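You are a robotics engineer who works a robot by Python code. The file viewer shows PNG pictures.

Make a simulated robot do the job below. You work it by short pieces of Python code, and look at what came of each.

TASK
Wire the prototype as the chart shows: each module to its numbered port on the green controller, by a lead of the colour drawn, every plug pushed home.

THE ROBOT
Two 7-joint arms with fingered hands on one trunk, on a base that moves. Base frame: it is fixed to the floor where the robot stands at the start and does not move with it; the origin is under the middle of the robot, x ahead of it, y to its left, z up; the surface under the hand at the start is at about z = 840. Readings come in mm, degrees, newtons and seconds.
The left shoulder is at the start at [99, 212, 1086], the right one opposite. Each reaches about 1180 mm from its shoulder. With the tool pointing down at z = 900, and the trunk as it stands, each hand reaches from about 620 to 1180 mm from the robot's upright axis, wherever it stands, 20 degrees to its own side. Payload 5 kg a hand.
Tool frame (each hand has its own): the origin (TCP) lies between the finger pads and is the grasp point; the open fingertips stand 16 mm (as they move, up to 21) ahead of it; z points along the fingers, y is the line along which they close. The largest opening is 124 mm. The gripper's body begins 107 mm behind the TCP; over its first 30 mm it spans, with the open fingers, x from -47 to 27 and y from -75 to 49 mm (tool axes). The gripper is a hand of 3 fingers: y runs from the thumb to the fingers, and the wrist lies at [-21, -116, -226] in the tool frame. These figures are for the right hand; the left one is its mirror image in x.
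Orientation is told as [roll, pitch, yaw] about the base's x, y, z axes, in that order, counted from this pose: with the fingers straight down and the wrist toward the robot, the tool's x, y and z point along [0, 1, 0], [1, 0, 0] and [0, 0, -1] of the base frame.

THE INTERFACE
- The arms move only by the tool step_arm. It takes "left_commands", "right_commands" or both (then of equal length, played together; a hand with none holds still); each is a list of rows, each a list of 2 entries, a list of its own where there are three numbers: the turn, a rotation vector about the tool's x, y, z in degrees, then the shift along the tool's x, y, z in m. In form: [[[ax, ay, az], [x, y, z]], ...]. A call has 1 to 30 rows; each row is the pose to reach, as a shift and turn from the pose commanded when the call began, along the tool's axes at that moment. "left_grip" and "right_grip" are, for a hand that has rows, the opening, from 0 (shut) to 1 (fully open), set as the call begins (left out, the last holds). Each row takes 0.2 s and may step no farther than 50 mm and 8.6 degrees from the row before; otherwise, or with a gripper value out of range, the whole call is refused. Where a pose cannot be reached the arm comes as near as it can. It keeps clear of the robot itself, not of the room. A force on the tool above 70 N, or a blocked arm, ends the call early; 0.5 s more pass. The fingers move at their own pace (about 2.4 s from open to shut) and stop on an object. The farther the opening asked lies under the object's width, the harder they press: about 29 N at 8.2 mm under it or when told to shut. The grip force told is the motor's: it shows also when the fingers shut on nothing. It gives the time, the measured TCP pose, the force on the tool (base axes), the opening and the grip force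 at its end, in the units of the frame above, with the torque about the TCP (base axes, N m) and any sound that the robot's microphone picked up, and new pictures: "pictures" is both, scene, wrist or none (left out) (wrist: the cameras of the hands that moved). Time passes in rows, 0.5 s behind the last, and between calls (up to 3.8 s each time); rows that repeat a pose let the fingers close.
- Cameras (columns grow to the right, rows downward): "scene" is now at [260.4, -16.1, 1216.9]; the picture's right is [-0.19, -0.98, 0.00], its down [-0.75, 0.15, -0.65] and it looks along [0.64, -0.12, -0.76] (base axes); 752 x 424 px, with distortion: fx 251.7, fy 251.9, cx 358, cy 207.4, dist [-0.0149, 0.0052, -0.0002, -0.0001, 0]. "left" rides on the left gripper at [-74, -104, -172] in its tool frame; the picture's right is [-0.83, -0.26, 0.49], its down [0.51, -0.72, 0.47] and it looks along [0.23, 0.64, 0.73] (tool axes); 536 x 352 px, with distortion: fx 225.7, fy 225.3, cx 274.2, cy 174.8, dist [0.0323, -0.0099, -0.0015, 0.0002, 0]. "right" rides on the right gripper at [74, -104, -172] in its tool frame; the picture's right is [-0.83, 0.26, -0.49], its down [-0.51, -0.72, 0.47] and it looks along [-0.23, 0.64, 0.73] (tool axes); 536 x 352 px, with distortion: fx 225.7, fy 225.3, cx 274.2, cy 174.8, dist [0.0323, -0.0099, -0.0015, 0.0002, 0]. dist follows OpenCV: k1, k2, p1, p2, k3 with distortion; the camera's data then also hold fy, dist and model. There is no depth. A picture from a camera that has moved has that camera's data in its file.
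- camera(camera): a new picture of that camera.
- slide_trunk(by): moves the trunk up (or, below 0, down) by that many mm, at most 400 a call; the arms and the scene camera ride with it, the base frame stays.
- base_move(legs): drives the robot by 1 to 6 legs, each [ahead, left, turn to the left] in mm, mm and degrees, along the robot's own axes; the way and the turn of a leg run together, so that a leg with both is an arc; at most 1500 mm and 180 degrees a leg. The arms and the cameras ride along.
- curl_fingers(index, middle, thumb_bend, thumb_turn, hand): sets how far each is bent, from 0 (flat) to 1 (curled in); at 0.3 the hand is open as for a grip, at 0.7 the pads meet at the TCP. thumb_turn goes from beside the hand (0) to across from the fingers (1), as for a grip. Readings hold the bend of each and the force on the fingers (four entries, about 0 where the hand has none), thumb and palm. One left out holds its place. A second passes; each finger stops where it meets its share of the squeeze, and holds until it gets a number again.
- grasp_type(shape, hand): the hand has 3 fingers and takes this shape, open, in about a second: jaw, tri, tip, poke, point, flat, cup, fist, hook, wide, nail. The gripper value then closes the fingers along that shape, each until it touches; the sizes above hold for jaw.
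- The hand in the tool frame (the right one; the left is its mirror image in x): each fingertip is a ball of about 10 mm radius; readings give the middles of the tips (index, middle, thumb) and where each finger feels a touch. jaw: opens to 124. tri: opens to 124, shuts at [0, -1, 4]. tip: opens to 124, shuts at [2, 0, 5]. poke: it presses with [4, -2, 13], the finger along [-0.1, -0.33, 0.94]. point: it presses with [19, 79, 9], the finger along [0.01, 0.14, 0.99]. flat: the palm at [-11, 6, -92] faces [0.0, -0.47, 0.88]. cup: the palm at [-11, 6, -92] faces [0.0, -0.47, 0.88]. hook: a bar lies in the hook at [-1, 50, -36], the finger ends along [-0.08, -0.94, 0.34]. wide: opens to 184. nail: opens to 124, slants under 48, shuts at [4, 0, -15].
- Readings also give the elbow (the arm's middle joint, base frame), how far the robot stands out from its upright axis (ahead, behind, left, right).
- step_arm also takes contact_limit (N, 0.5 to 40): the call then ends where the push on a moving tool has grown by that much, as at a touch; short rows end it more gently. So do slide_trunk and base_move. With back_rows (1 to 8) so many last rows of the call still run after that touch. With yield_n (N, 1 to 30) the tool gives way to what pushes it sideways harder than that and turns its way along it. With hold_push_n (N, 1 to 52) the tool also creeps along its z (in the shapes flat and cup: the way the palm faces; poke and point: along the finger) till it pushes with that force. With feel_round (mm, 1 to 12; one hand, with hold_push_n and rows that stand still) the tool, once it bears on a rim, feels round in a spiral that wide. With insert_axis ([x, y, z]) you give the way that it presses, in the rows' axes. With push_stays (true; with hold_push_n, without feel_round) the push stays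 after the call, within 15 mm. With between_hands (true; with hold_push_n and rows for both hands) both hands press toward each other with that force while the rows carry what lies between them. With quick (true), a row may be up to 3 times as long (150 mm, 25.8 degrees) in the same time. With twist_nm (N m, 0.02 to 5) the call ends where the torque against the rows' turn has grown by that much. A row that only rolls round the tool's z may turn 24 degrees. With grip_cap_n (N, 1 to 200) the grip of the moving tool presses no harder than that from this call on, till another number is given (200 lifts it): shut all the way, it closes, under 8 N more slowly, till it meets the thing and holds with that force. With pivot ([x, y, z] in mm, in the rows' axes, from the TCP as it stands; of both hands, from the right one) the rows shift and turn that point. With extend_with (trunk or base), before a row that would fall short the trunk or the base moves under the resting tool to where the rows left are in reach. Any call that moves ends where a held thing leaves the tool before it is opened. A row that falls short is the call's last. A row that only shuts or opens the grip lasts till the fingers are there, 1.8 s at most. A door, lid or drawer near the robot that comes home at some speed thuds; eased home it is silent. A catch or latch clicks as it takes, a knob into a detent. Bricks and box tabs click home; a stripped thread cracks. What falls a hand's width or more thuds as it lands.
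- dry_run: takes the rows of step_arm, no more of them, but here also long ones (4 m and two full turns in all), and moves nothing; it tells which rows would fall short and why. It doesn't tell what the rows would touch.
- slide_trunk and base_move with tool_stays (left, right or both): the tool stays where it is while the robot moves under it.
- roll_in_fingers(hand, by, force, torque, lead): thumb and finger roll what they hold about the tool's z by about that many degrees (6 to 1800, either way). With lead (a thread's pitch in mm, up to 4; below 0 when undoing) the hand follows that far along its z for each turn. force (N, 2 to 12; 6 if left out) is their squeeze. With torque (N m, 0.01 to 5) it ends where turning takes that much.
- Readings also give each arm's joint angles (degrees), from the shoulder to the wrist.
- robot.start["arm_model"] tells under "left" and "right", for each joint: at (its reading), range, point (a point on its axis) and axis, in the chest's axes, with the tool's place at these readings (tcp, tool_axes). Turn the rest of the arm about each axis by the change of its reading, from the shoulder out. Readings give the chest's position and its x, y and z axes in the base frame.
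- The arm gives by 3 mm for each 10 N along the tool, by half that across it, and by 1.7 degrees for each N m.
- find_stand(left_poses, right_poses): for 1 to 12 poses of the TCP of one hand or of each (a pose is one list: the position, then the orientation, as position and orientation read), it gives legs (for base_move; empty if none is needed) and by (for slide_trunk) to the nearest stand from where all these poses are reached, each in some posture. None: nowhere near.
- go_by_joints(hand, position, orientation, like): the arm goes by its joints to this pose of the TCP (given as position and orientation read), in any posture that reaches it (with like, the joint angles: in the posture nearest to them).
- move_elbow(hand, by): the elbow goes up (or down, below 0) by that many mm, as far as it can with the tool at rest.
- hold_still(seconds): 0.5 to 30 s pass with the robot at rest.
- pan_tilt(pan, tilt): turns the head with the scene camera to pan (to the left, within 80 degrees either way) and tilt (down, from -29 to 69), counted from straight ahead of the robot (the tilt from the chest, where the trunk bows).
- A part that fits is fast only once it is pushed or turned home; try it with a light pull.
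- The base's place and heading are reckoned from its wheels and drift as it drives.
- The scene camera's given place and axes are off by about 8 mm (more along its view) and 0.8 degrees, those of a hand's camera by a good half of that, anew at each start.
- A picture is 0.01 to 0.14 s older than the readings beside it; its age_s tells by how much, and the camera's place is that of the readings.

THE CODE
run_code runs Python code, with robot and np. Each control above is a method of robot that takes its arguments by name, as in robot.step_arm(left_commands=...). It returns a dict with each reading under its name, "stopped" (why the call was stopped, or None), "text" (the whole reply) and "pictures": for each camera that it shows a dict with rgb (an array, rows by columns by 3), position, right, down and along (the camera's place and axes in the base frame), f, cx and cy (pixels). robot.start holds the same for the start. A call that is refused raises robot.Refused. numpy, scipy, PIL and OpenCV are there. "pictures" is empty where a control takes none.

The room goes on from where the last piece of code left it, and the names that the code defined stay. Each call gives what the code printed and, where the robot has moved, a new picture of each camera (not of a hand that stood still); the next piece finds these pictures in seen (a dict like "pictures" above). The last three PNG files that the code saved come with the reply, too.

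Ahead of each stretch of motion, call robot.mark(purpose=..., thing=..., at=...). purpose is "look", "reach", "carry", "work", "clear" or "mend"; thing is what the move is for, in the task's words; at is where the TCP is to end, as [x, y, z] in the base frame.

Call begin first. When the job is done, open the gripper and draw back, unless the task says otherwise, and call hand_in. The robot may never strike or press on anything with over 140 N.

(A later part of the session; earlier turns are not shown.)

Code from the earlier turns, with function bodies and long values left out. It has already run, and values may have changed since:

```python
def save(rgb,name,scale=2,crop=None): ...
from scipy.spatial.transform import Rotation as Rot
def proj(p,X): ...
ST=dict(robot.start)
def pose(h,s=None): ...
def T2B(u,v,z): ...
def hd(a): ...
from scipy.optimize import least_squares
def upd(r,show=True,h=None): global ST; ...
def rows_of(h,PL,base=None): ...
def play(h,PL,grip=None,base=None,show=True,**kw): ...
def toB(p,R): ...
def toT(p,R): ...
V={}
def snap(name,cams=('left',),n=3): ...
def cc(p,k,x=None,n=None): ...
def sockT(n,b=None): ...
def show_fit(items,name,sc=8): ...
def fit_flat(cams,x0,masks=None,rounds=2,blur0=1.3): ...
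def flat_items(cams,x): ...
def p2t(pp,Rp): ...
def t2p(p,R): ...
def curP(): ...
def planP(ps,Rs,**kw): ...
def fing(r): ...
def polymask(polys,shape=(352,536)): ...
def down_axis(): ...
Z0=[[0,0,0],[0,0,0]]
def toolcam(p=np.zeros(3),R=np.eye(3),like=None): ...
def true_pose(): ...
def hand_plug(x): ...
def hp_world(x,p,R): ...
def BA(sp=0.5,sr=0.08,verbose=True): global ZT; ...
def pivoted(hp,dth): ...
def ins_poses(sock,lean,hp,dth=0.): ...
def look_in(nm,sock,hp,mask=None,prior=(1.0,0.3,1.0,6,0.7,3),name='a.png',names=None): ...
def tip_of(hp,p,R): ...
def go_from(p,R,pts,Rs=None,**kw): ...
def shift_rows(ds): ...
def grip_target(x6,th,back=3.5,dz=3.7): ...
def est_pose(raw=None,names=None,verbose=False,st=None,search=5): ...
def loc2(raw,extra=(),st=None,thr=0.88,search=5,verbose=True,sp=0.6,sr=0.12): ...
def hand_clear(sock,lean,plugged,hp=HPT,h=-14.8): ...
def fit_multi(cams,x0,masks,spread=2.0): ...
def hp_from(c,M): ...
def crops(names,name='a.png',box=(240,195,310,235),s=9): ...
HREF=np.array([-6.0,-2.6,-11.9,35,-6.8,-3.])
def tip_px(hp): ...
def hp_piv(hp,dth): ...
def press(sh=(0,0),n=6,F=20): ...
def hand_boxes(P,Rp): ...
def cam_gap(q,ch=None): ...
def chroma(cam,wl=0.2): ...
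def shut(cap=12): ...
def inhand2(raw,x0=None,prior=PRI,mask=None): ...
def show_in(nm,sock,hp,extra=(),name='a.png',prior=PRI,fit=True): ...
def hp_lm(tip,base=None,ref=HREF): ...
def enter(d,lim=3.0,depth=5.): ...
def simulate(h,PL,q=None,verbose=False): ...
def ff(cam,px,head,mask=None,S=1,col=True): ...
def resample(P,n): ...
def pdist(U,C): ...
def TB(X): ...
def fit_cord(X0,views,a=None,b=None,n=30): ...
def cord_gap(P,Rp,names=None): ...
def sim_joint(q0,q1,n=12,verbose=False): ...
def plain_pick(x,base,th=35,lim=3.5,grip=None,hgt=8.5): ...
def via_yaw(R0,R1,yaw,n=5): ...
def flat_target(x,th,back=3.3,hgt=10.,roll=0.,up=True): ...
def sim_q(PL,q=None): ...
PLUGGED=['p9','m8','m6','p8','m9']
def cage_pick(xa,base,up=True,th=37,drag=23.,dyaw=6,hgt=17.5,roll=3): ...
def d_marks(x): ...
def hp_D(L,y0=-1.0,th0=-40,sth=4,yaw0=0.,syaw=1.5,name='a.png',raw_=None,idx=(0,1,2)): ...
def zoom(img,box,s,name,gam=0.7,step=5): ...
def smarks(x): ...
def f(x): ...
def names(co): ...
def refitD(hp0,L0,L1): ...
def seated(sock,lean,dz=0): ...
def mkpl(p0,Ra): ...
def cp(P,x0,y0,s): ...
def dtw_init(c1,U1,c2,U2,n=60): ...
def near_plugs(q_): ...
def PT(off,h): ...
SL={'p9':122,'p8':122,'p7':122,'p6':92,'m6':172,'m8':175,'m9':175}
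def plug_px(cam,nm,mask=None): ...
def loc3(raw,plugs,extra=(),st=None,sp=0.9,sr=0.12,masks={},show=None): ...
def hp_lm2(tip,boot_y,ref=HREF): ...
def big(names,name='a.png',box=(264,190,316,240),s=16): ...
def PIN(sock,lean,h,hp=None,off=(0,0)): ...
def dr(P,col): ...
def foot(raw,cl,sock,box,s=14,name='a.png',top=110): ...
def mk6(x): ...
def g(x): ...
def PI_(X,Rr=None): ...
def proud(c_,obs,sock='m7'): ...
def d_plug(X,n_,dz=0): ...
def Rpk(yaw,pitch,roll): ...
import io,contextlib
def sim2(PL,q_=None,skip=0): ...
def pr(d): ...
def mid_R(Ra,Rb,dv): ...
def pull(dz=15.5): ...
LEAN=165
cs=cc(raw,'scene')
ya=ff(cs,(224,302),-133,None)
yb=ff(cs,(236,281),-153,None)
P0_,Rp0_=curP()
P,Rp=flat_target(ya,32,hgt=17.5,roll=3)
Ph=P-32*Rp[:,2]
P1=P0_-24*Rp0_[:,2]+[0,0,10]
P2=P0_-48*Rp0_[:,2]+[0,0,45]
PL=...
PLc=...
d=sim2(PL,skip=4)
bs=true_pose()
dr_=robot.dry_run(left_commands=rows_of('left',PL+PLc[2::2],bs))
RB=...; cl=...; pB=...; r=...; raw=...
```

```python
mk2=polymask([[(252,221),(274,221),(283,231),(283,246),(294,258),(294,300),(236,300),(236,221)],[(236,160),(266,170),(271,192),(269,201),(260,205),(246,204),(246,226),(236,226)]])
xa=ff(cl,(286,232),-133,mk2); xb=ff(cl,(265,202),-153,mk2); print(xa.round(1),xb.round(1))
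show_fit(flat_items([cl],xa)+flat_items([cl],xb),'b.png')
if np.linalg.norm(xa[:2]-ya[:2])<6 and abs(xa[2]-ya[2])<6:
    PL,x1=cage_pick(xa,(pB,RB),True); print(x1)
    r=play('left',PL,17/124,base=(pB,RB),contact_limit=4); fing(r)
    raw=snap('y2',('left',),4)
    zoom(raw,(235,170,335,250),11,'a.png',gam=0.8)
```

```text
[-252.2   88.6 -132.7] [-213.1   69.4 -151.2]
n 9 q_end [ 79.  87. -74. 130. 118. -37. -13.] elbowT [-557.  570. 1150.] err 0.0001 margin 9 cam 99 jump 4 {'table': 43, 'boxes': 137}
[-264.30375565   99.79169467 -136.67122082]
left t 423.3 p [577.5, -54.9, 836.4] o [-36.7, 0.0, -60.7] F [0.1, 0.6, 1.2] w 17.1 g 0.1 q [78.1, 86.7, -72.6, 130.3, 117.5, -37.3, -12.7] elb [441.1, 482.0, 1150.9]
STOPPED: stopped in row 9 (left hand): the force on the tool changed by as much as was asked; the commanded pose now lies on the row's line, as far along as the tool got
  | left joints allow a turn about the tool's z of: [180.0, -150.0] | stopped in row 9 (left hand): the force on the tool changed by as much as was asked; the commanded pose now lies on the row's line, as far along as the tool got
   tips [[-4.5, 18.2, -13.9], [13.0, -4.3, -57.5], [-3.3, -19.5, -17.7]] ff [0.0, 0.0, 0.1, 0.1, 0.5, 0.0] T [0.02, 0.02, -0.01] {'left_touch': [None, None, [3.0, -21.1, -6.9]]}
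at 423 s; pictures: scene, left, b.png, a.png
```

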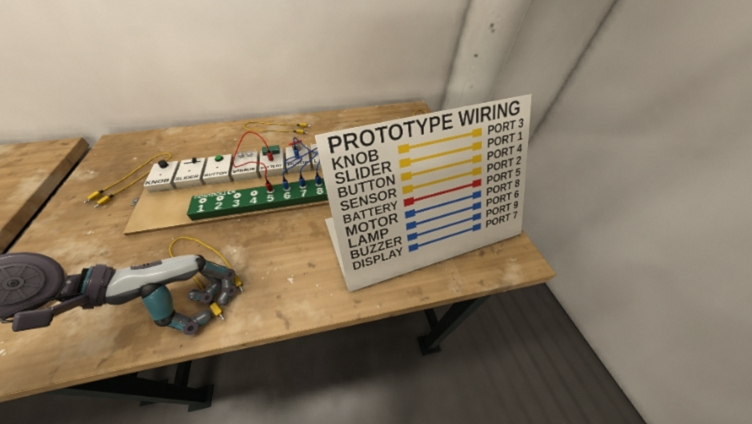

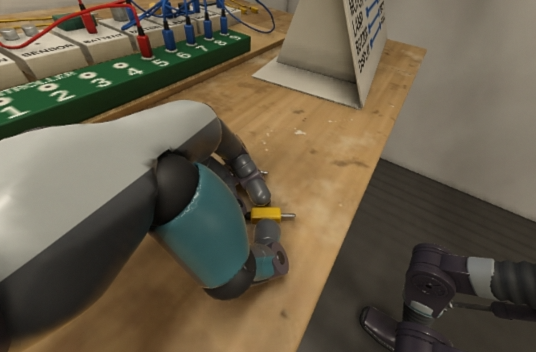

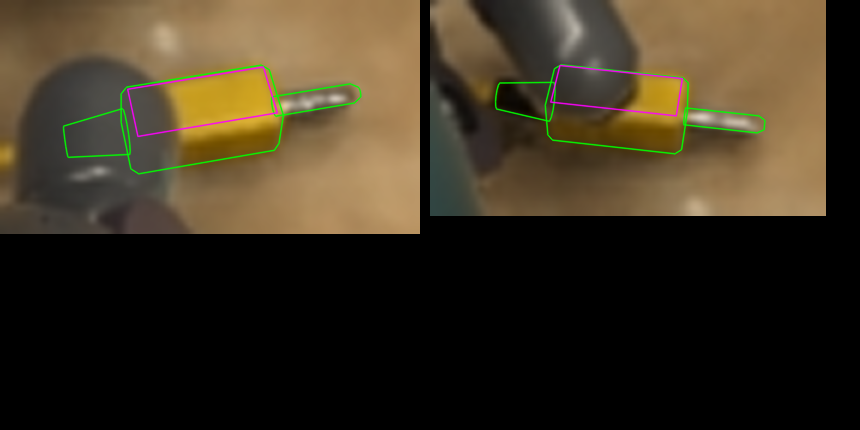

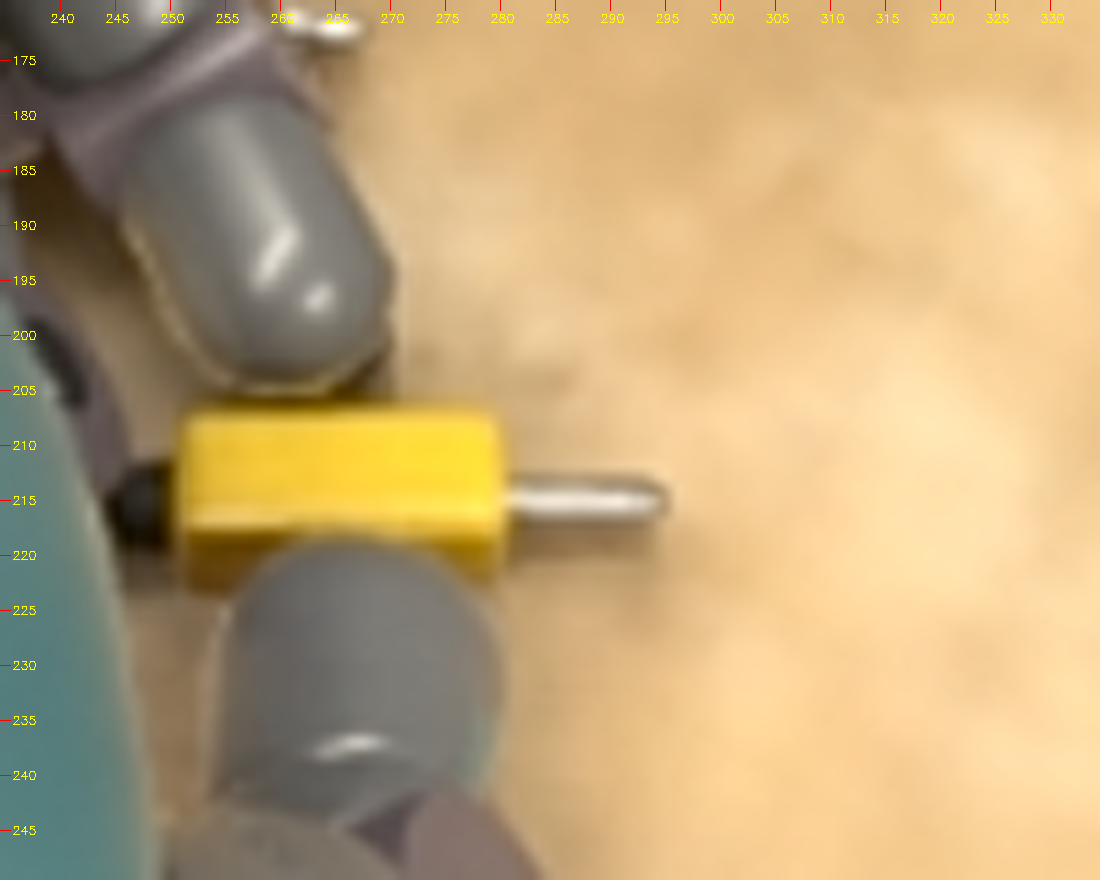

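```python
a_=hd(-138)
r=robot.step_arm(left_commands=shift_rows([-4.5*a_]*3),left_grip=0,grip_cap_n=12,hold_push_n=3,insert_axis=down_axis()); upd(r,True,'left'); fing(r)
raw=snap('y3',('left',),4)
zoom(raw,(235,170,335,250),9,'a.png',gam=0.8)
P0_,Rp0_=curP(); LEAN=125; Pf,Rf=PIN('p4',LEAN,20,HREF)
print(np.degrees(Rot.from_matrix(Rf@Rp0_.T).as_rotvec()).round())
for dv in ([0,0,0],[20,0,0],[-20,0,0],[0,20,0],[0,-20,0],[0,0,20],[0,0,-20]):
    PL=planP([P0_,P0_+[10,0,80],[-190,50,1090],[-60,20,1080],Pf+[-8,0,60],Pf],[Rp0_,Rp0_,mid_R(Rp0_,Rf,dv),Rf,Rf],ts=[0,0.08,0.5,0.9,1],step=26,astep=8)
    print(dv,end=' '); pr(sim2(PL+planP([Pf,Pf-[0,0,38]],[Rf,Rf]),skip=3))
```

```text
left t 424.4 p [581.1, -53.9, 836.1] o [-36.7, 0.0, -60.6] F [-0.3, -0.2, 0.7] w 7.9 g 11.9 q [78.0, 86.7, -72.4, 129.8, 118.1, -37.6, -13.3] elb [445.0, 481.5, 1150.3]
  | left joints allow a turn about the tool's z of: [180.0, -150.0]
   tips [[-5.4, 12.9, -15.3], [13.6, -4.6, -61.5], [-2.9, -14.8, -17.2]] ff [8.5, 0.0, 0.0, 0.1, 9.3, 0.1] T [-0.01, -0.02, -0.02] {'left_touch': [[-3.7, 6.2, -13.4], None, [-5.5, -8.3, -13.1]]}
[ -15. -100.  -74.]
[0, 0, 0] {'n': 25, 'q': [77.0, 52.0, -48.0, 95.0, 129.0, -75.0, -137.0], 'ez': 980, 'err': 0.0, 'mm': 11, 'jump': 9, 'cam': 89, 'chart': 111, 'table': 51, 'boxes': 1, 'feat': 102, 'plugs': 17}
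[20, 0, 0] {'n': 26, 'q': [75.0, 51.0, -45.0, 95.0, 128.0, -76.0, -136.0], 'ez': 970, 'err': 0.0, 'mm': 11, 'jump': 11, 'cam': 83, 'chart': 97, 'table': 45, 'boxes': 1, 'feat': 101, 'plugs': 17}
[-20, 0, 0] {'n': 26, 'q': [81.0, 54.0, -54.0, 95.0, 133.0, -72.0, -140.0], 'ez': 1002, 'err': 0.0, 'mm': 7, 'jump': 8, 'cam': 99, 'table': 51, 'boxes': 1, 'feat': 102, 'plugs': 17}
[0, 20, 0] {'n': 27, 'q': [75.0, 51.0, -45.0, 95.0, 128.0, -76.0, -136.0], 'ez': 969, 'err': 0.0, 'mm': 12, 'jump': 9, 'cam': 80, 'chart': 113, 'table': 45, 'boxes': 1, 'feat': 101, 'plugs': 17}
[0, -20, 0] {'n': 25, 'q': [79.0, 53.0, -51.0, 95.0, 131.0, -74.0, -139.0], 'ez': 991, 'err': 0.0, 'mm': 9, 'jump': 10, 'cam': 99, 'chart': 109, 'table': 51, 'boxes': 1, 'feat': 102, 'plugs': 17}
[0, 0, 20] {'n': 27, 'q': [77.0, 52.0, -47.0, 95.0, 129.0, -75.0, -137.0], 'ez': 979, 'err': 0.0, 'mm': 8, 'jump': 12, 'cam': 99, 'chart': 110, 'table': 51, 'boxes': 1, 'feat': 102, 'plugs': 17}
[0, 0, -20] {'n': 25, 'q': [76.0, 51.0, -46.0, 95.0, 129.0, -76.0, -137.0], 'ez': 976, 'err': 0.0, 'mm': 12, 'jump': 9, 'cam': 74, 'chart': 116, 'table': 51, 'boxes': 1, 'feat': 101, 'plugs': 17}
at 424 s; pictures: scene, left, a.png
```

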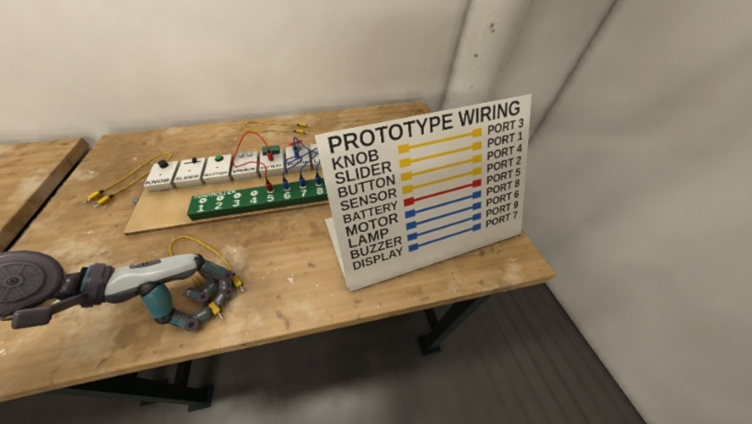

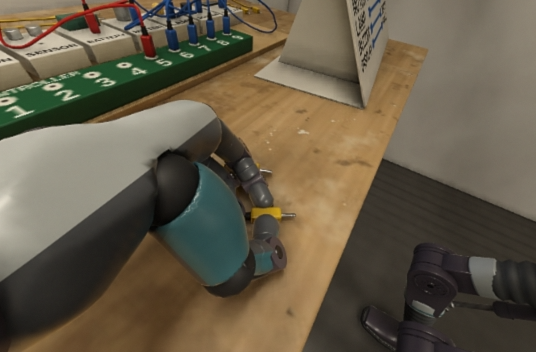

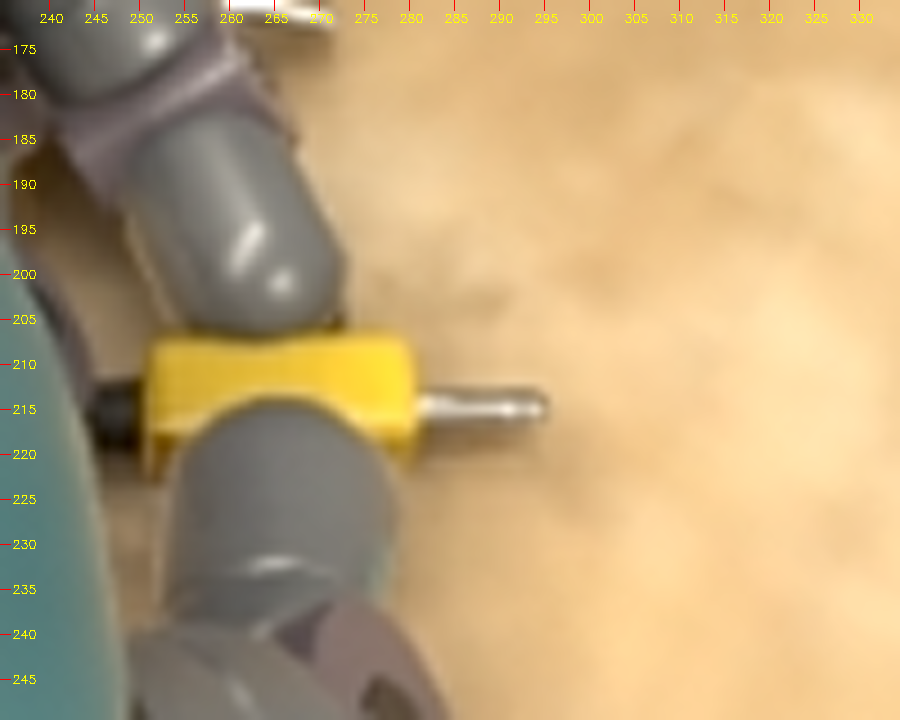

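```python
HP=hp_lm2(np.array([295.7,214.6]),216.2)
Pf,Rf=PIN('p4',LEAN,20,HP)
PL=planP([P0_,P0_+[10,0,80],[-190,50,1090],[-60,20,1080],Pf+[-8,0,60],Pf],[Rp0_,Rp0_,mid_R(Rp0_,Rf,[-10,-5,0]),Rf,Rf],ts=[0,0.08,0.5,0.9,1],step=26,astep=8)
pr(sim2(PL,skip=3))
robot.mark(purpose='carry',thing='yellow lead, first plug to port 4',at=T2B(*p2t(*PIN('p4',LEAN,-14.8,HP))[0]).tolist())
r=play('left',PL,base=true_pose()); fing(r)
raw=snap('y4',('left','scene'),4)
save(raw['rgb'],'a.png',2); save(V['y4_scene']['rgb'],'b.png',4,(130,110,360,330)); zoom(raw,(240,180,350,250),11,'c.png',gam=0.7)
```

```text
lm2 [-2.2  0.1  5.9  0.3] [ -4.   -2.  -13.3  40.9  -7.1  -3. ] [ 0.  -0.   0.1  0.2  1.   0.3]
{'n': 23, 'q': [84.0, 52.0, -52.0, 95.0, 129.0, -78.0, -130.0], 'ez': 1011, 'err': 0.0, 'mm': 11, 'jump': 8, 'cam': 88, 'chart': 117, 'table': 89, 'boxes': 37, 'feat': 111, 'plugs': 20}
left t 429.5 p [810.9, -205.2, 920.3] o [49.3, -7.2, -166.0] F [-0.7, 0.7, -1.2] w 7.4 g 12.1 q [83.6, 51.9, -51.1, 95.1, 129.1, -77.8, -130.3] elb [608.5, 303.6, 1012.8]
  | left joints allow a turn about the tool's z of: [70.0, -130.0]
   tips [[-6.5, 12.7, -15.5], [13.5, -3.7, -70.3], [-2.9, -14.8, -17.2]] ff [8.6, 0.0, 0.0, 0.0, 8.5, 0.0] T [-0.05, 0.0, 0.07] {'left_touch': [[-4.1, 5.0, -12.8], None, [-6.2, -7.2, -13.6]]}
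at 430 s; pictures: scene, left, a.png, b.png, c.png
```

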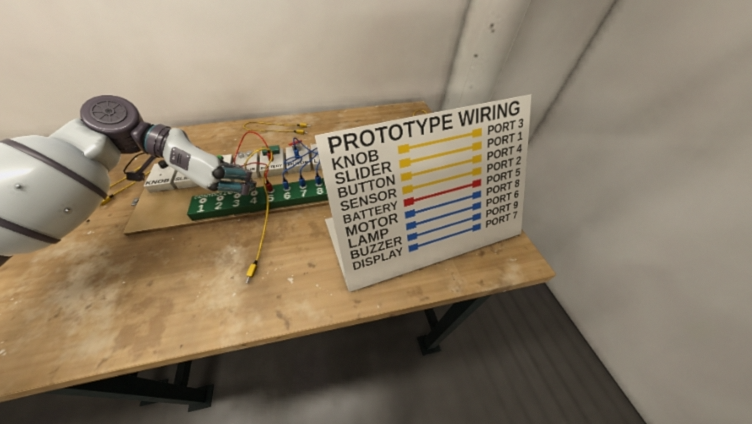

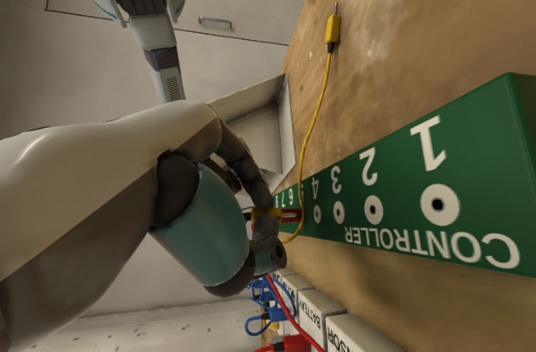

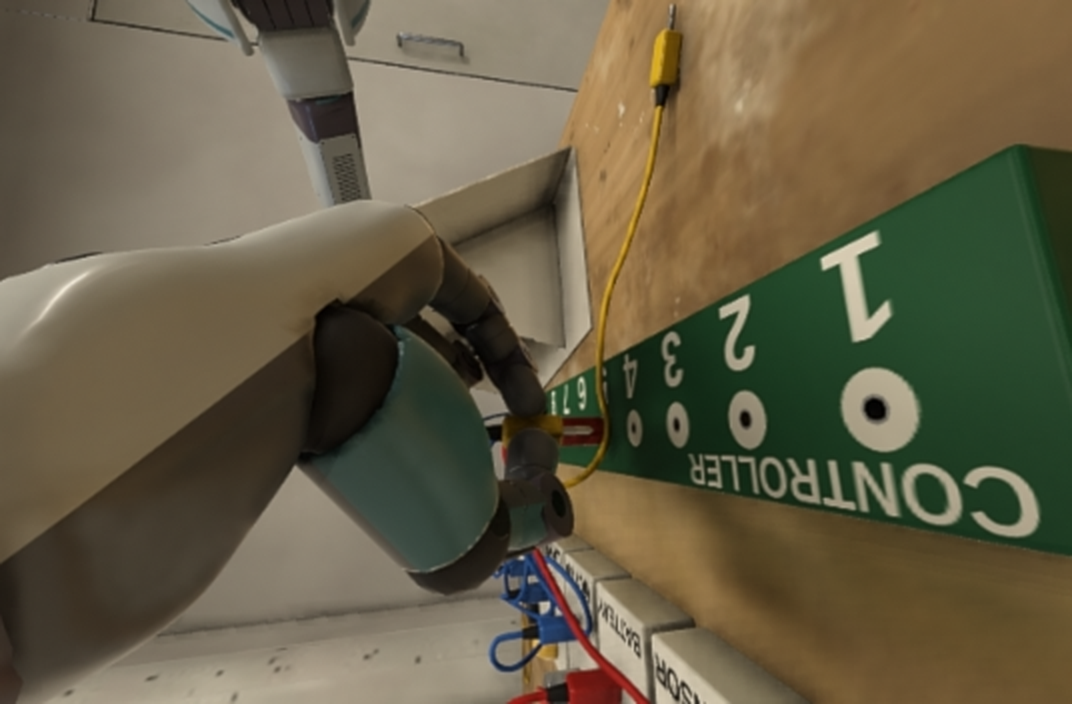

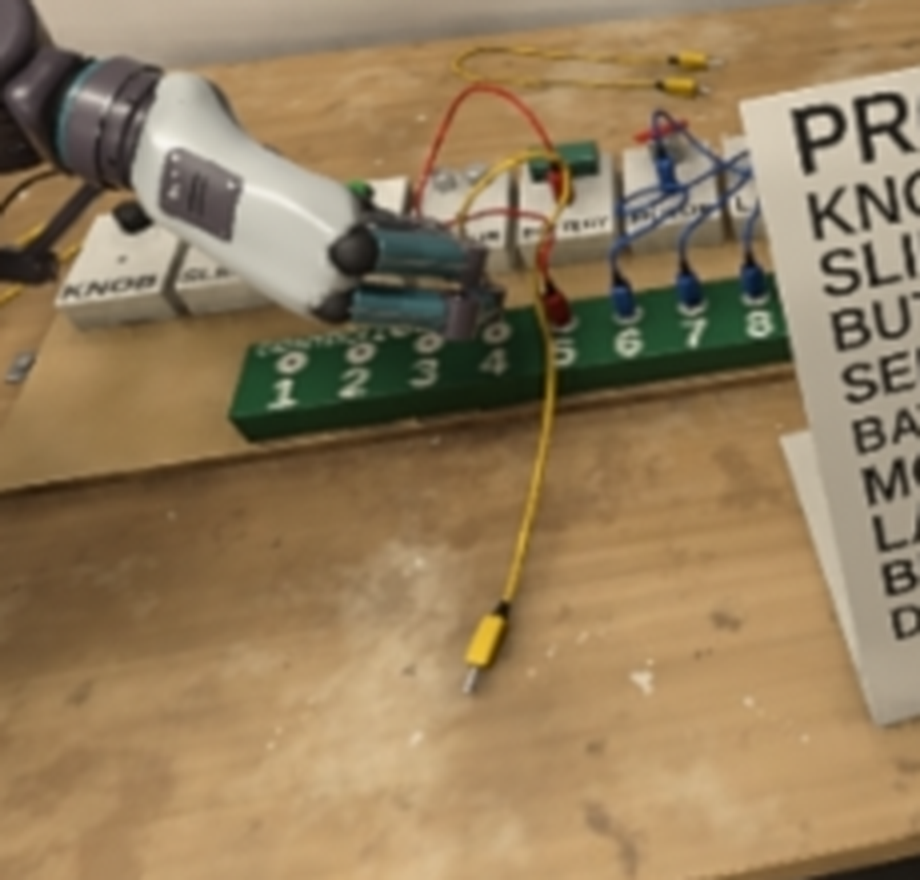

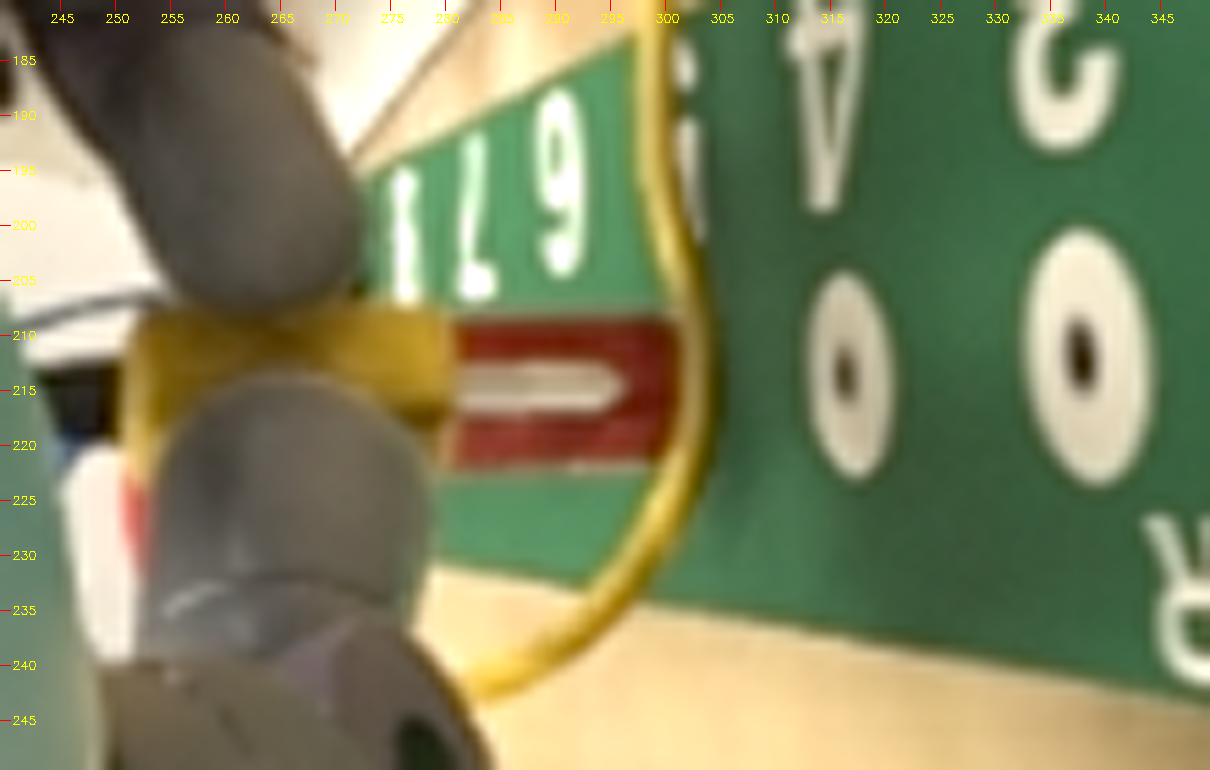

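```python
def hp_lm3(tip,boot_y,th0=35.,sth=2.5,syaw=2.5,ref=HREF):
    cam=cc(toolcam(like=V['s33_left']),'left'); c0,M0=hand_plug(ref)
    def mk_(x): 
        h=hp_piv(np.r_[c0+x[0]*M0[:,0]+x[1]*M0[:,2]+[0,x[3],0],ref[3:]],x[2]); h[4]+=x[4]; return h
    def g(x):
        c_,M_=hand_plug(mk_(x)); uv=proj(cam,[c_+27.4*M_[:,0],c_-17.5*M_[:,0]]); return np.r_[(uv[0]-tip)/0.2,(uv[1][1]-boot_y)/0.25,x[1]/0.7,(x[2]+ref[3]-th0)/sth,x[3]/1.0,x[4]/syaw]
    x=least_squares(g,[0,0,0.01,0,0.01],x_scale=[1,1,3,1,3],method='lm').x; h=mk_(x); h[5]=ref[5]; print('lm3',x.round(1),h.round(1)); return h
HP=hp_lm3(np.array([296.2,214.5]),216.2,37.5)
pB,RB,cl=loc2(raw); p,R=toT(pB,RB)
d=tip_of(HP,p,R)-sockT('p4'); print(d.round(1),hp_world(HP,p,R)[1][:,0].round(3))
P,Rp=PIN('p4',LEAN,3.5,HP); P0_,Rp0_=t2p(p,R); print((P-P0_).round(1),np.degrees(Rot.from_matrix(Rp@Rp0_.T).as_rotvec()).round(1))
r=play('left',planP([P0_,P],[Rp0_,Rp],step=10),base=(pB,RB)); 
raw=snap('y5',('left',),4); pB,RB,cl=loc2(raw); p,R=toT(pB,RB)
d=tip_of(HP,p,R)-sockT('p4'); print(d.round(1),hp_world(HP,p,R)[1][:,0].round(3))
big(['y4','y5'],'a.png',box=(245,190,330,235),s=9)
```

```text
lm3 [-2.2  0.1  3.5  0.3 -1.5] [ -4.1  -2.  -13.3  38.5  -8.5  -3. ]
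n [ 0.25  0.33 -0.34 -0.01  0.01  0.02] {'p1': [-0.2, -0.2], 'p3': [0.0, -0.1], 'p4': [0.1, 0.1]}
[ 0.3  0.7 19.5] [-0.001  0.042 -0.999]
[ -0.4   0.5 -16. ] [-2.4 -0.1  0.4]
left t 430.4 p [812.5, -204.9, 904.3] o [51.4, -8.5, -165.7] F [-0.2, 0.3, 0.0] w 7.4 g 12.1 q [81.1, 51.8, -50.0, 94.3, 130.2, -76.9, -133.0] elb [601.3, 306.0, 997.9]
  | left joints allow a turn about the tool's z of: [70.0, -140.0]
n [-0.31  0.77 -0.02 -0.05 -0.03  0.02] {'p1': [0.0, -0.2], 'p3': [0.1, -0.1]}
[0.8 0.7 3.8] [-0.002  0.001 -1.   ]
at 431 s; pictures: scene, left, a.png
```

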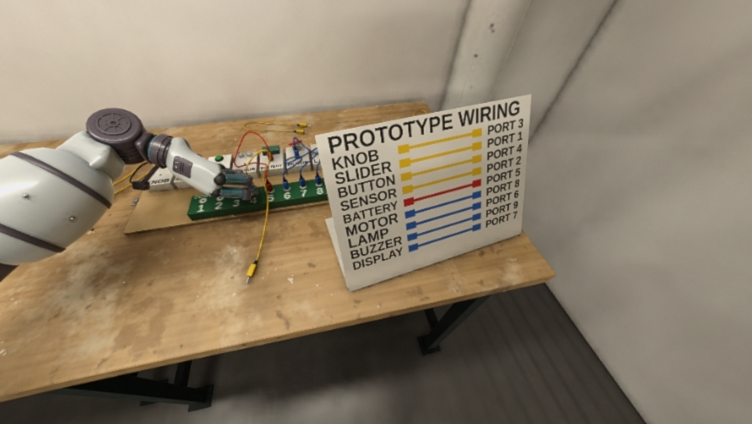

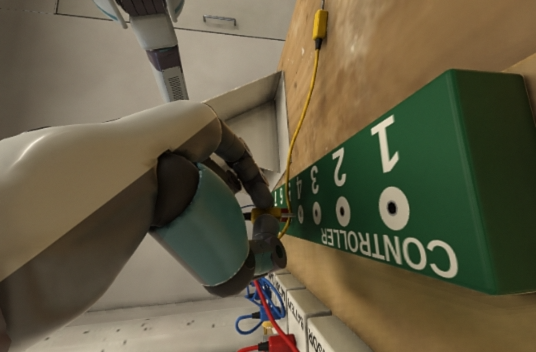

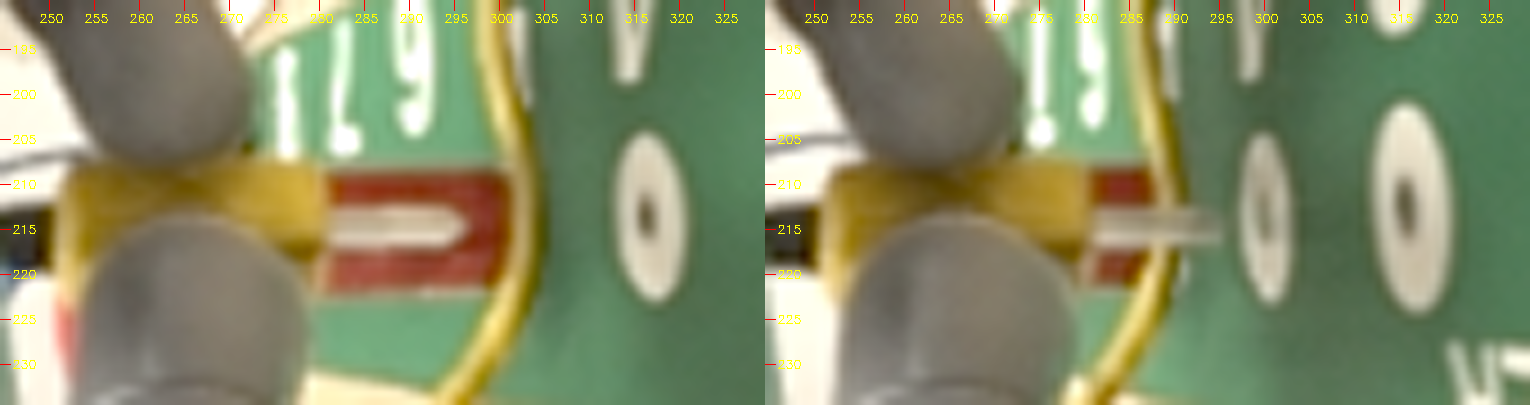

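```python
def seat(sock,d,nm,pl=14,loc=None):
    global raw,pB,RB,cl,p,R
    z0=ST['left_position'][2]
    r=enter(d,lim=4,depth=4.5); raw=snap(nm+'a',('left',),3); dz=z0-ST['left_position'][2]-d[2]; print('depth',round(dz,1))
    if dz<2.6 or r['stopped']: big([nm+'a'],'a.png',box=(245,190,330,235),s=9); return False
    r=press(0.5*hd(LEAN)[:2],n=9,F=24); raw=snap(nm+'b',('left',),3)
    if 'snap' not in r['text']: big([nm+'a',nm+'b'],'a.png',box=(245,190,330,235),s=9); return False
    r=pull(pl); raw=snap(nm+'c',('left',),3); big([nm+'a',nm+'c'],'a.png',box=(245,190,330,235),s=9); return True
robot.mark(purpose='work',thing='yellow plug into port 4',at=T2B(*p2t(*PIN('p4',LEAN,-14.8,HP))[0]).tolist())
ok=seat('p4',d,'y6'); print(ok)
```

```text
left t 432.1 p [811.1, -203.8, 900.7] o [51.4, -8.4, -165.7] F [1.2, 1.3, 0.7] w 7.2 g 12.3 q [81.1, 52.1, -50.8, 94.4, 130.4, -76.3, -133.6] elb [601.4, 310.2, 993.1]
STOPPED: stopped in row 3 (left hand): the force on the tool changed by as much as was asked; the commanded pose now lies on the row's line, as far along as the tool got
  | left joints allow a turn about the tool's z of: [70.0, -140.0] | stopped in row 3 (left hand): the force on the tool changed by as much as was asked; the commanded pose now lies on the row's line, as far along as the tool got
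   tips [[-6.5, 12.7, -15.5], [13.5, -3.7, -70.3], [-2.9, -14.8, -17.2]] ff [8.7, 0.0, 0.1, 0.0, 9.6, 0.2] T [0.01, -0.03, 0.01] {'left_touch': [[-4.2, 5.3, -13.0], None, [-6.1, -6.9, -13.4]]}
depth -0.2
False
at 432 s; pictures: scene, left, a.png
```

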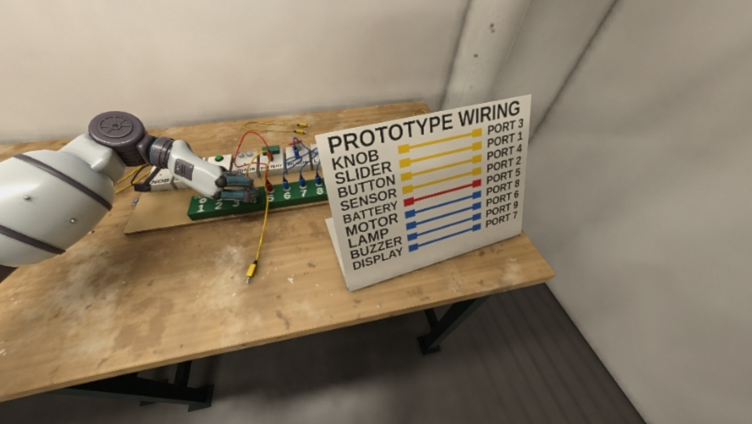

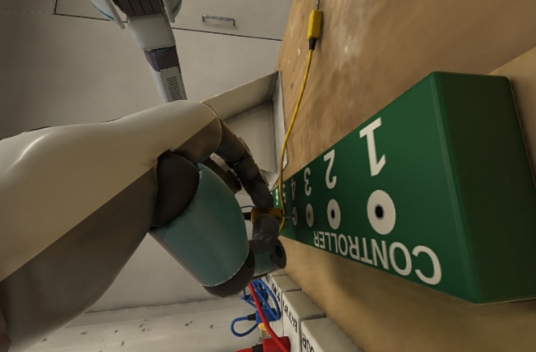

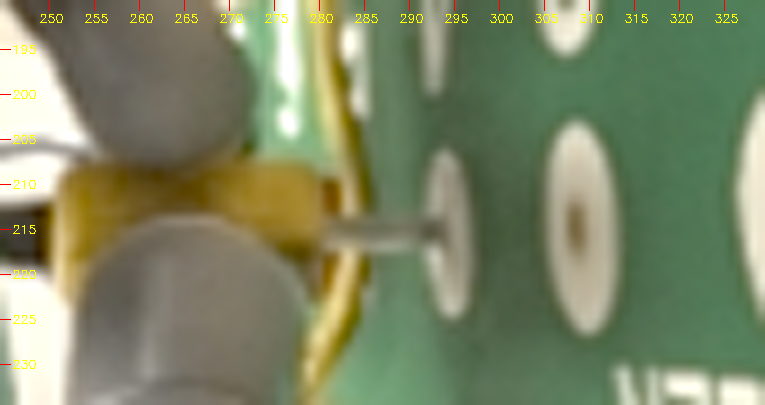

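```python
pB,RB,cl=loc2(raw); p,R=toT(pB,RB); print((tip_of(HP,p,R)-sockT('p4')).round(1))
r=robot.step_arm(left_commands=shift_rows([[0.5,0.9,0]]*3),hold_push_n=6,insert_axis=down_axis()); upd(r,True,'left'); fing(r)
raw=snap('y7',('left',),3); big(['y6a','y7'],'a.png',box=(245,190,330,235),s=9)
```

```text
n [ 0.54  0.09 -0.25 -0.01  0.04 -0.  ] {'p1': [-0.3, -0.0]}
[-0.7  0.9 -1.4]
left t 433.0 p [811.4, -203.1, 897.2] o [51.4, -8.4, -165.7] F [0.7, 0.4, 2.9] w 7.3 g 11.9 q [80.9, 51.9, -50.8, 94.1, 130.3, -76.4, -133.9] elb [599.2, 308.6, 996.0]
  | left joints allow a turn about the tool's z of: [70.0, -140.0]
   tips [[-6.5, 12.7, -15.5], [13.5, -3.7, -70.3], [-2.9, -14.8, -17.2]] ff [9.1, 0.0, 0.1, 0.0, 9.5, 0.0] T [0.03, -0.02, 0.0] {'left_touch': [[-3.3, 5.5, -13.1], None, [-6.3, -7.4, -13.0]]}
at 433 s; pictures: scene, a.png
```

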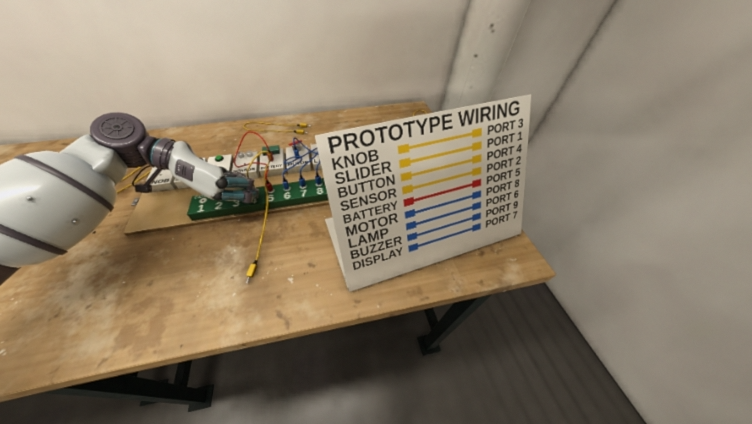

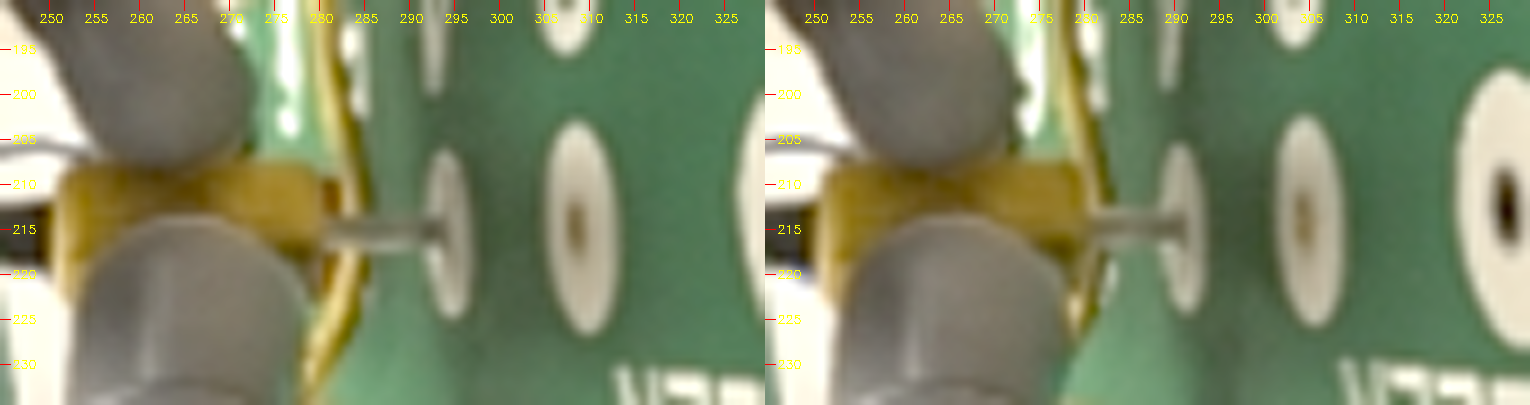

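```python
r=press(0.5*hd(LEAN)[:2],n=9,F=24); raw=snap('y8',('left',),3)
if 'snap' in r['text']:
    r=pull(14); raw=snap('y9',('left','scene'),4); big(['y8','y9'],'a.png',box=(245,190,330,235),s=9)
else: big(['y7','y8'],'a.png',box=(245,190,330,235),s=9)
```

```text
left t 435.0 p [811.3, -202.1, 882.8] o [51.6, -8.3, -165.6] F [3.3, 4.9, 23.2] w 6.5 g 28.5 q [79.5, 51.7, -50.4, 93.4, 129.7, -76.4, -135.2] elb [598.3, 305.2, 989.9]
  | left joints allow a turn about the tool's z of: [70.0, -140.0] | heard: snap
   tips [[-5.7, 11.5, -13.4], [13.5, -3.7, -70.3], [1.1, -14.5, -18.0]] ff [30.3, 0.0, 0.0, 0.0, 30.4, 0.0] T [0.14, 0.1, 0.02] {'left_touch': [[-1.8, 5.0, -8.3], None, [1.9, -5.9, -10.1]]}
left t 435.8 p [811.2, -201.4, 884.5] o [51.3, -8.6, -165.5] F [1.2, 4.4, -4.0] w 5.4 g 28.7 q [79.6, 51.6, -50.2, 93.7, 129.5, -76.7, -134.4] elb [598.3, 305.2, 989.9]
  | left joints allow a turn about the tool's z of: [70.0, -140.0]
   tips [[-5.7, 11.5, -13.4], [13.5, -3.7, -70.3], [0.0, -13.6, -16.4]] ff [25.1, 0.0, 0.1, 0.0, 26.7, 0.1] T [0.0, -0.01, 0.01] {'left_touch': [[-1.9, 5.2, -9.1], None, [1.2, -6.0, -11.2]]}
at 436 s; pictures: scene, left, a.png
```

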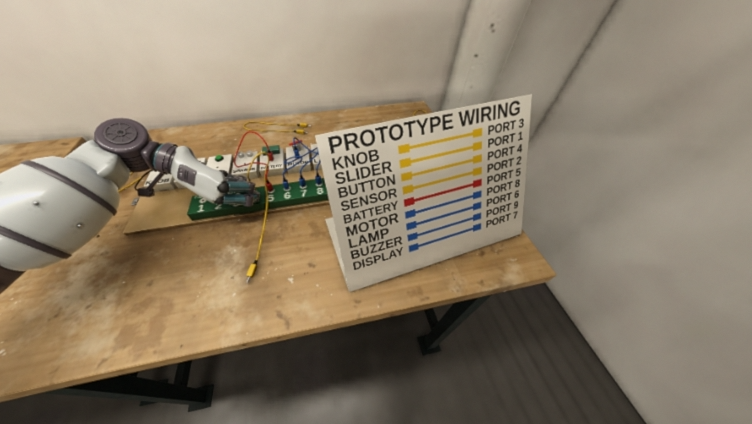

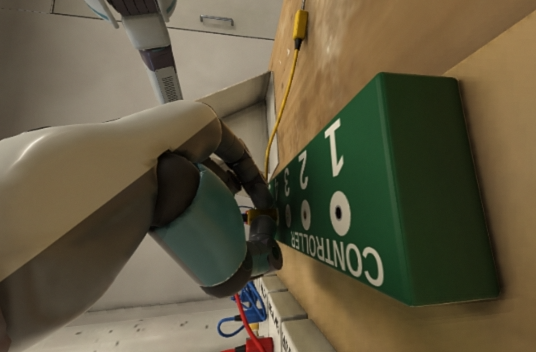

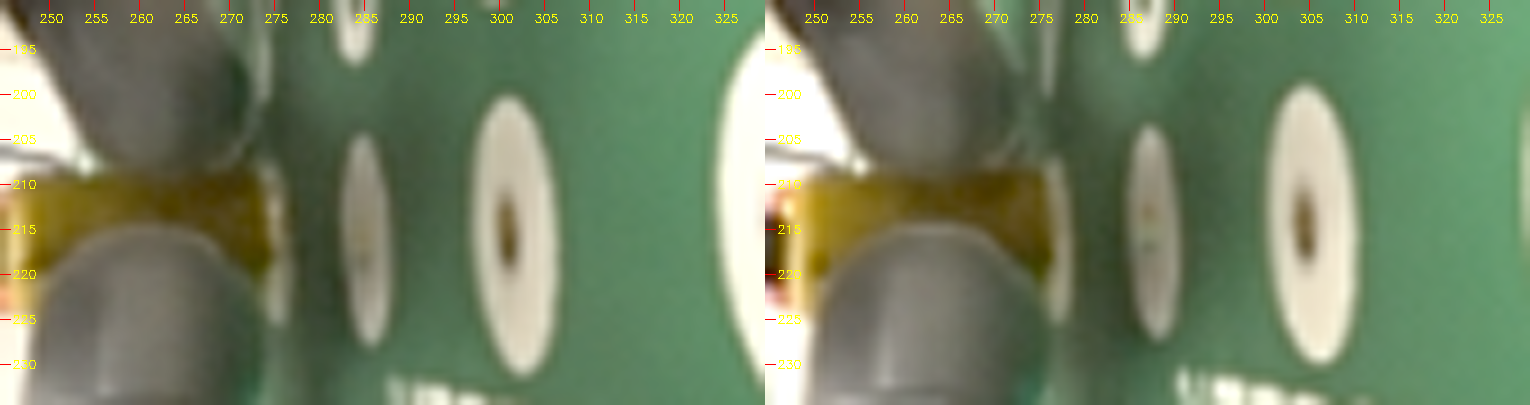

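```python
robot.mark(purpose='clear',thing='yellow plug in port 4',at=(pose('left')[0]+[-10,30,45]).tolist())
r=robot.step_arm(left_commands=[Z0],left_grip=22/124); upd(r,True,'left'); fing(r)
PLUGGED.append('p4'); SL['p4']=LEAN
raw=snap('y10',('left','scene','right'),4); cs=cc(V['y10_scene'],'scene'); pB,RB,cl=loc2(raw)
yb=ff(cs,(251.5,270),160,None); yb,e=fit_flat([chroma(cs),chroma(cl)],yb); print(yb.round(1))
show_fit(flat_items([cs,cl],yb),'a.png'); zoom(V['y10_right'],(60,130,210,250),8,'c.png',gam=0.7,step=10)
P0_,Rp0_=curP()
P,Rp=flat_target(yb+[0,0,3],34.5,back=3.3,hgt=8.5); Ph=P-36*Rp[:,2]
P1=P0_-22*Rp0_[:,2]+[0,0,8]; P2=P0_-45*Rp0_[:,2]+[0,0,35]
for dv in ([0,0,0],[15,0,0],[-15,0,0],[0,15,0],[0,-15,0],[0,0,15],[0,0,-15]):
    PL=planP([P0_,P1,P2],[Rp0_,Rp0_],step=16,e1=False)+planP([P2,P2+[-30,10,40],Ph+[20,0,100],Ph-30*Rp[:,2],Ph],[Rp0_,mid_R(Rp0_,Rp,dv),Rp,Rp],ts=[0,0.4,0.85,1],step=28,astep=8,e0=False)
    print(dv,end=' '); pr(sim2(PL+planP([Ph,P],[Rp,Rp]),skip=4))
```

```text
left t 438.3 p [811.3, -201.0, 884.6] o [51.4, -8.5, -165.6] F [-0.3, -0.4, 0.3] w 23.8 g 0.1 q [79.5, 51.6, -50.0, 93.7, 129.6, -76.7, -134.7] elb [598.3, 305.2, 989.9]
  | left joints allow a turn about the tool's z of: [70.0, -140.0]
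   tips [[-4.6, 21.4, -15.5], [13.0, -3.7, -58.9], [-2.7, -21.5, -16.8]] ff [0.1, 0.1, 0.0, 0.0, 0.0, 0.1] T [0.02, -0.02, -0.01] {}
n [ 0.14  0.88 -0.16 -0.04  0.01  0.01] {'p1': [-0.1, -0.4]}
[-194.5   41.3  157.4]
[0, 0, 0] {'n': 22, 'q': [94.0, 51.0, -76.0, 105.0, 121.0, -88.0, -44.0], 'ez': 1042, 'err': 0.0, 'mm': 23, 'jump': 9, 'cam': 62, 'chart': 104, 'table': 45, 'boxes': 50, 'plugs': 27}
[15, 0, 0] {'n': 22, 'q': [93.0, 51.0, -76.0, 105.0, 121.0, -88.0, -43.0], 'ez': 1040, 'err': 0.0, 'mm': 23, 'jump': 9, 'cam': 54, 'chart': 95, 'table': 45, 'boxes': 50, 'plugs': 27}
[-15, 0, 0] {'n': 22, 'q': [94.0, 51.0, -77.0, 105.0, 121.0, -87.0, -44.0], 'ez': 1044, 'err': 0.0, 'mm': 24, 'jump': 9, 'cam': 67, 'chart': 110, 'table': 45, 'boxes': 50, 'plugs': 27}
[0, 15, 0] {'n': 22, 'q': [95.0, 52.0, -78.0, 105.0, 122.0, -87.0, -44.0], 'ez': 1047, 'err': 0.0, 'mm': 24, 'jump': 8, 'cam': 52, 'chart': 108, 'table': 45, 'boxes': 50, 'plugs': 27}
[0, -15, 0] {'n': 22, 'q': [93.0, 51.0, -75.0, 105.0, 121.0, -88.0, -43.0], 'ez': 1037, 'err': 0.0, 'mm': 23, 'jump': 10, 'cam': 67, 'chart': 100, 'table': 45, 'boxes': 50, 'plugs': 27}
[0, 0, 15] {'n': 22, 'q': [93.0, 51.0, -75.0, 105.0, 121.0, -88.0, -43.0], 'ez': 1039, 'err': 0.0, 'mm': 23, 'jump': 10, 'cam': 75, 'chart': 105, 'table': 45, 'boxes': 50, 'plugs': 27}
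[0, 0, -15] {'n': 22, 'q': [95.0, 51.0, -77.0, 105.0, 122.0, -87.0, -44.0], 'ez': 1045, 'err': 0.0, 'mm': 21, 'jump': 8, 'cam': 45, 'chart': 102, 'table': 45, 'boxes': 50, 'plugs': 27}
at 438 s; pictures: scene, left, a.png, c.png
```

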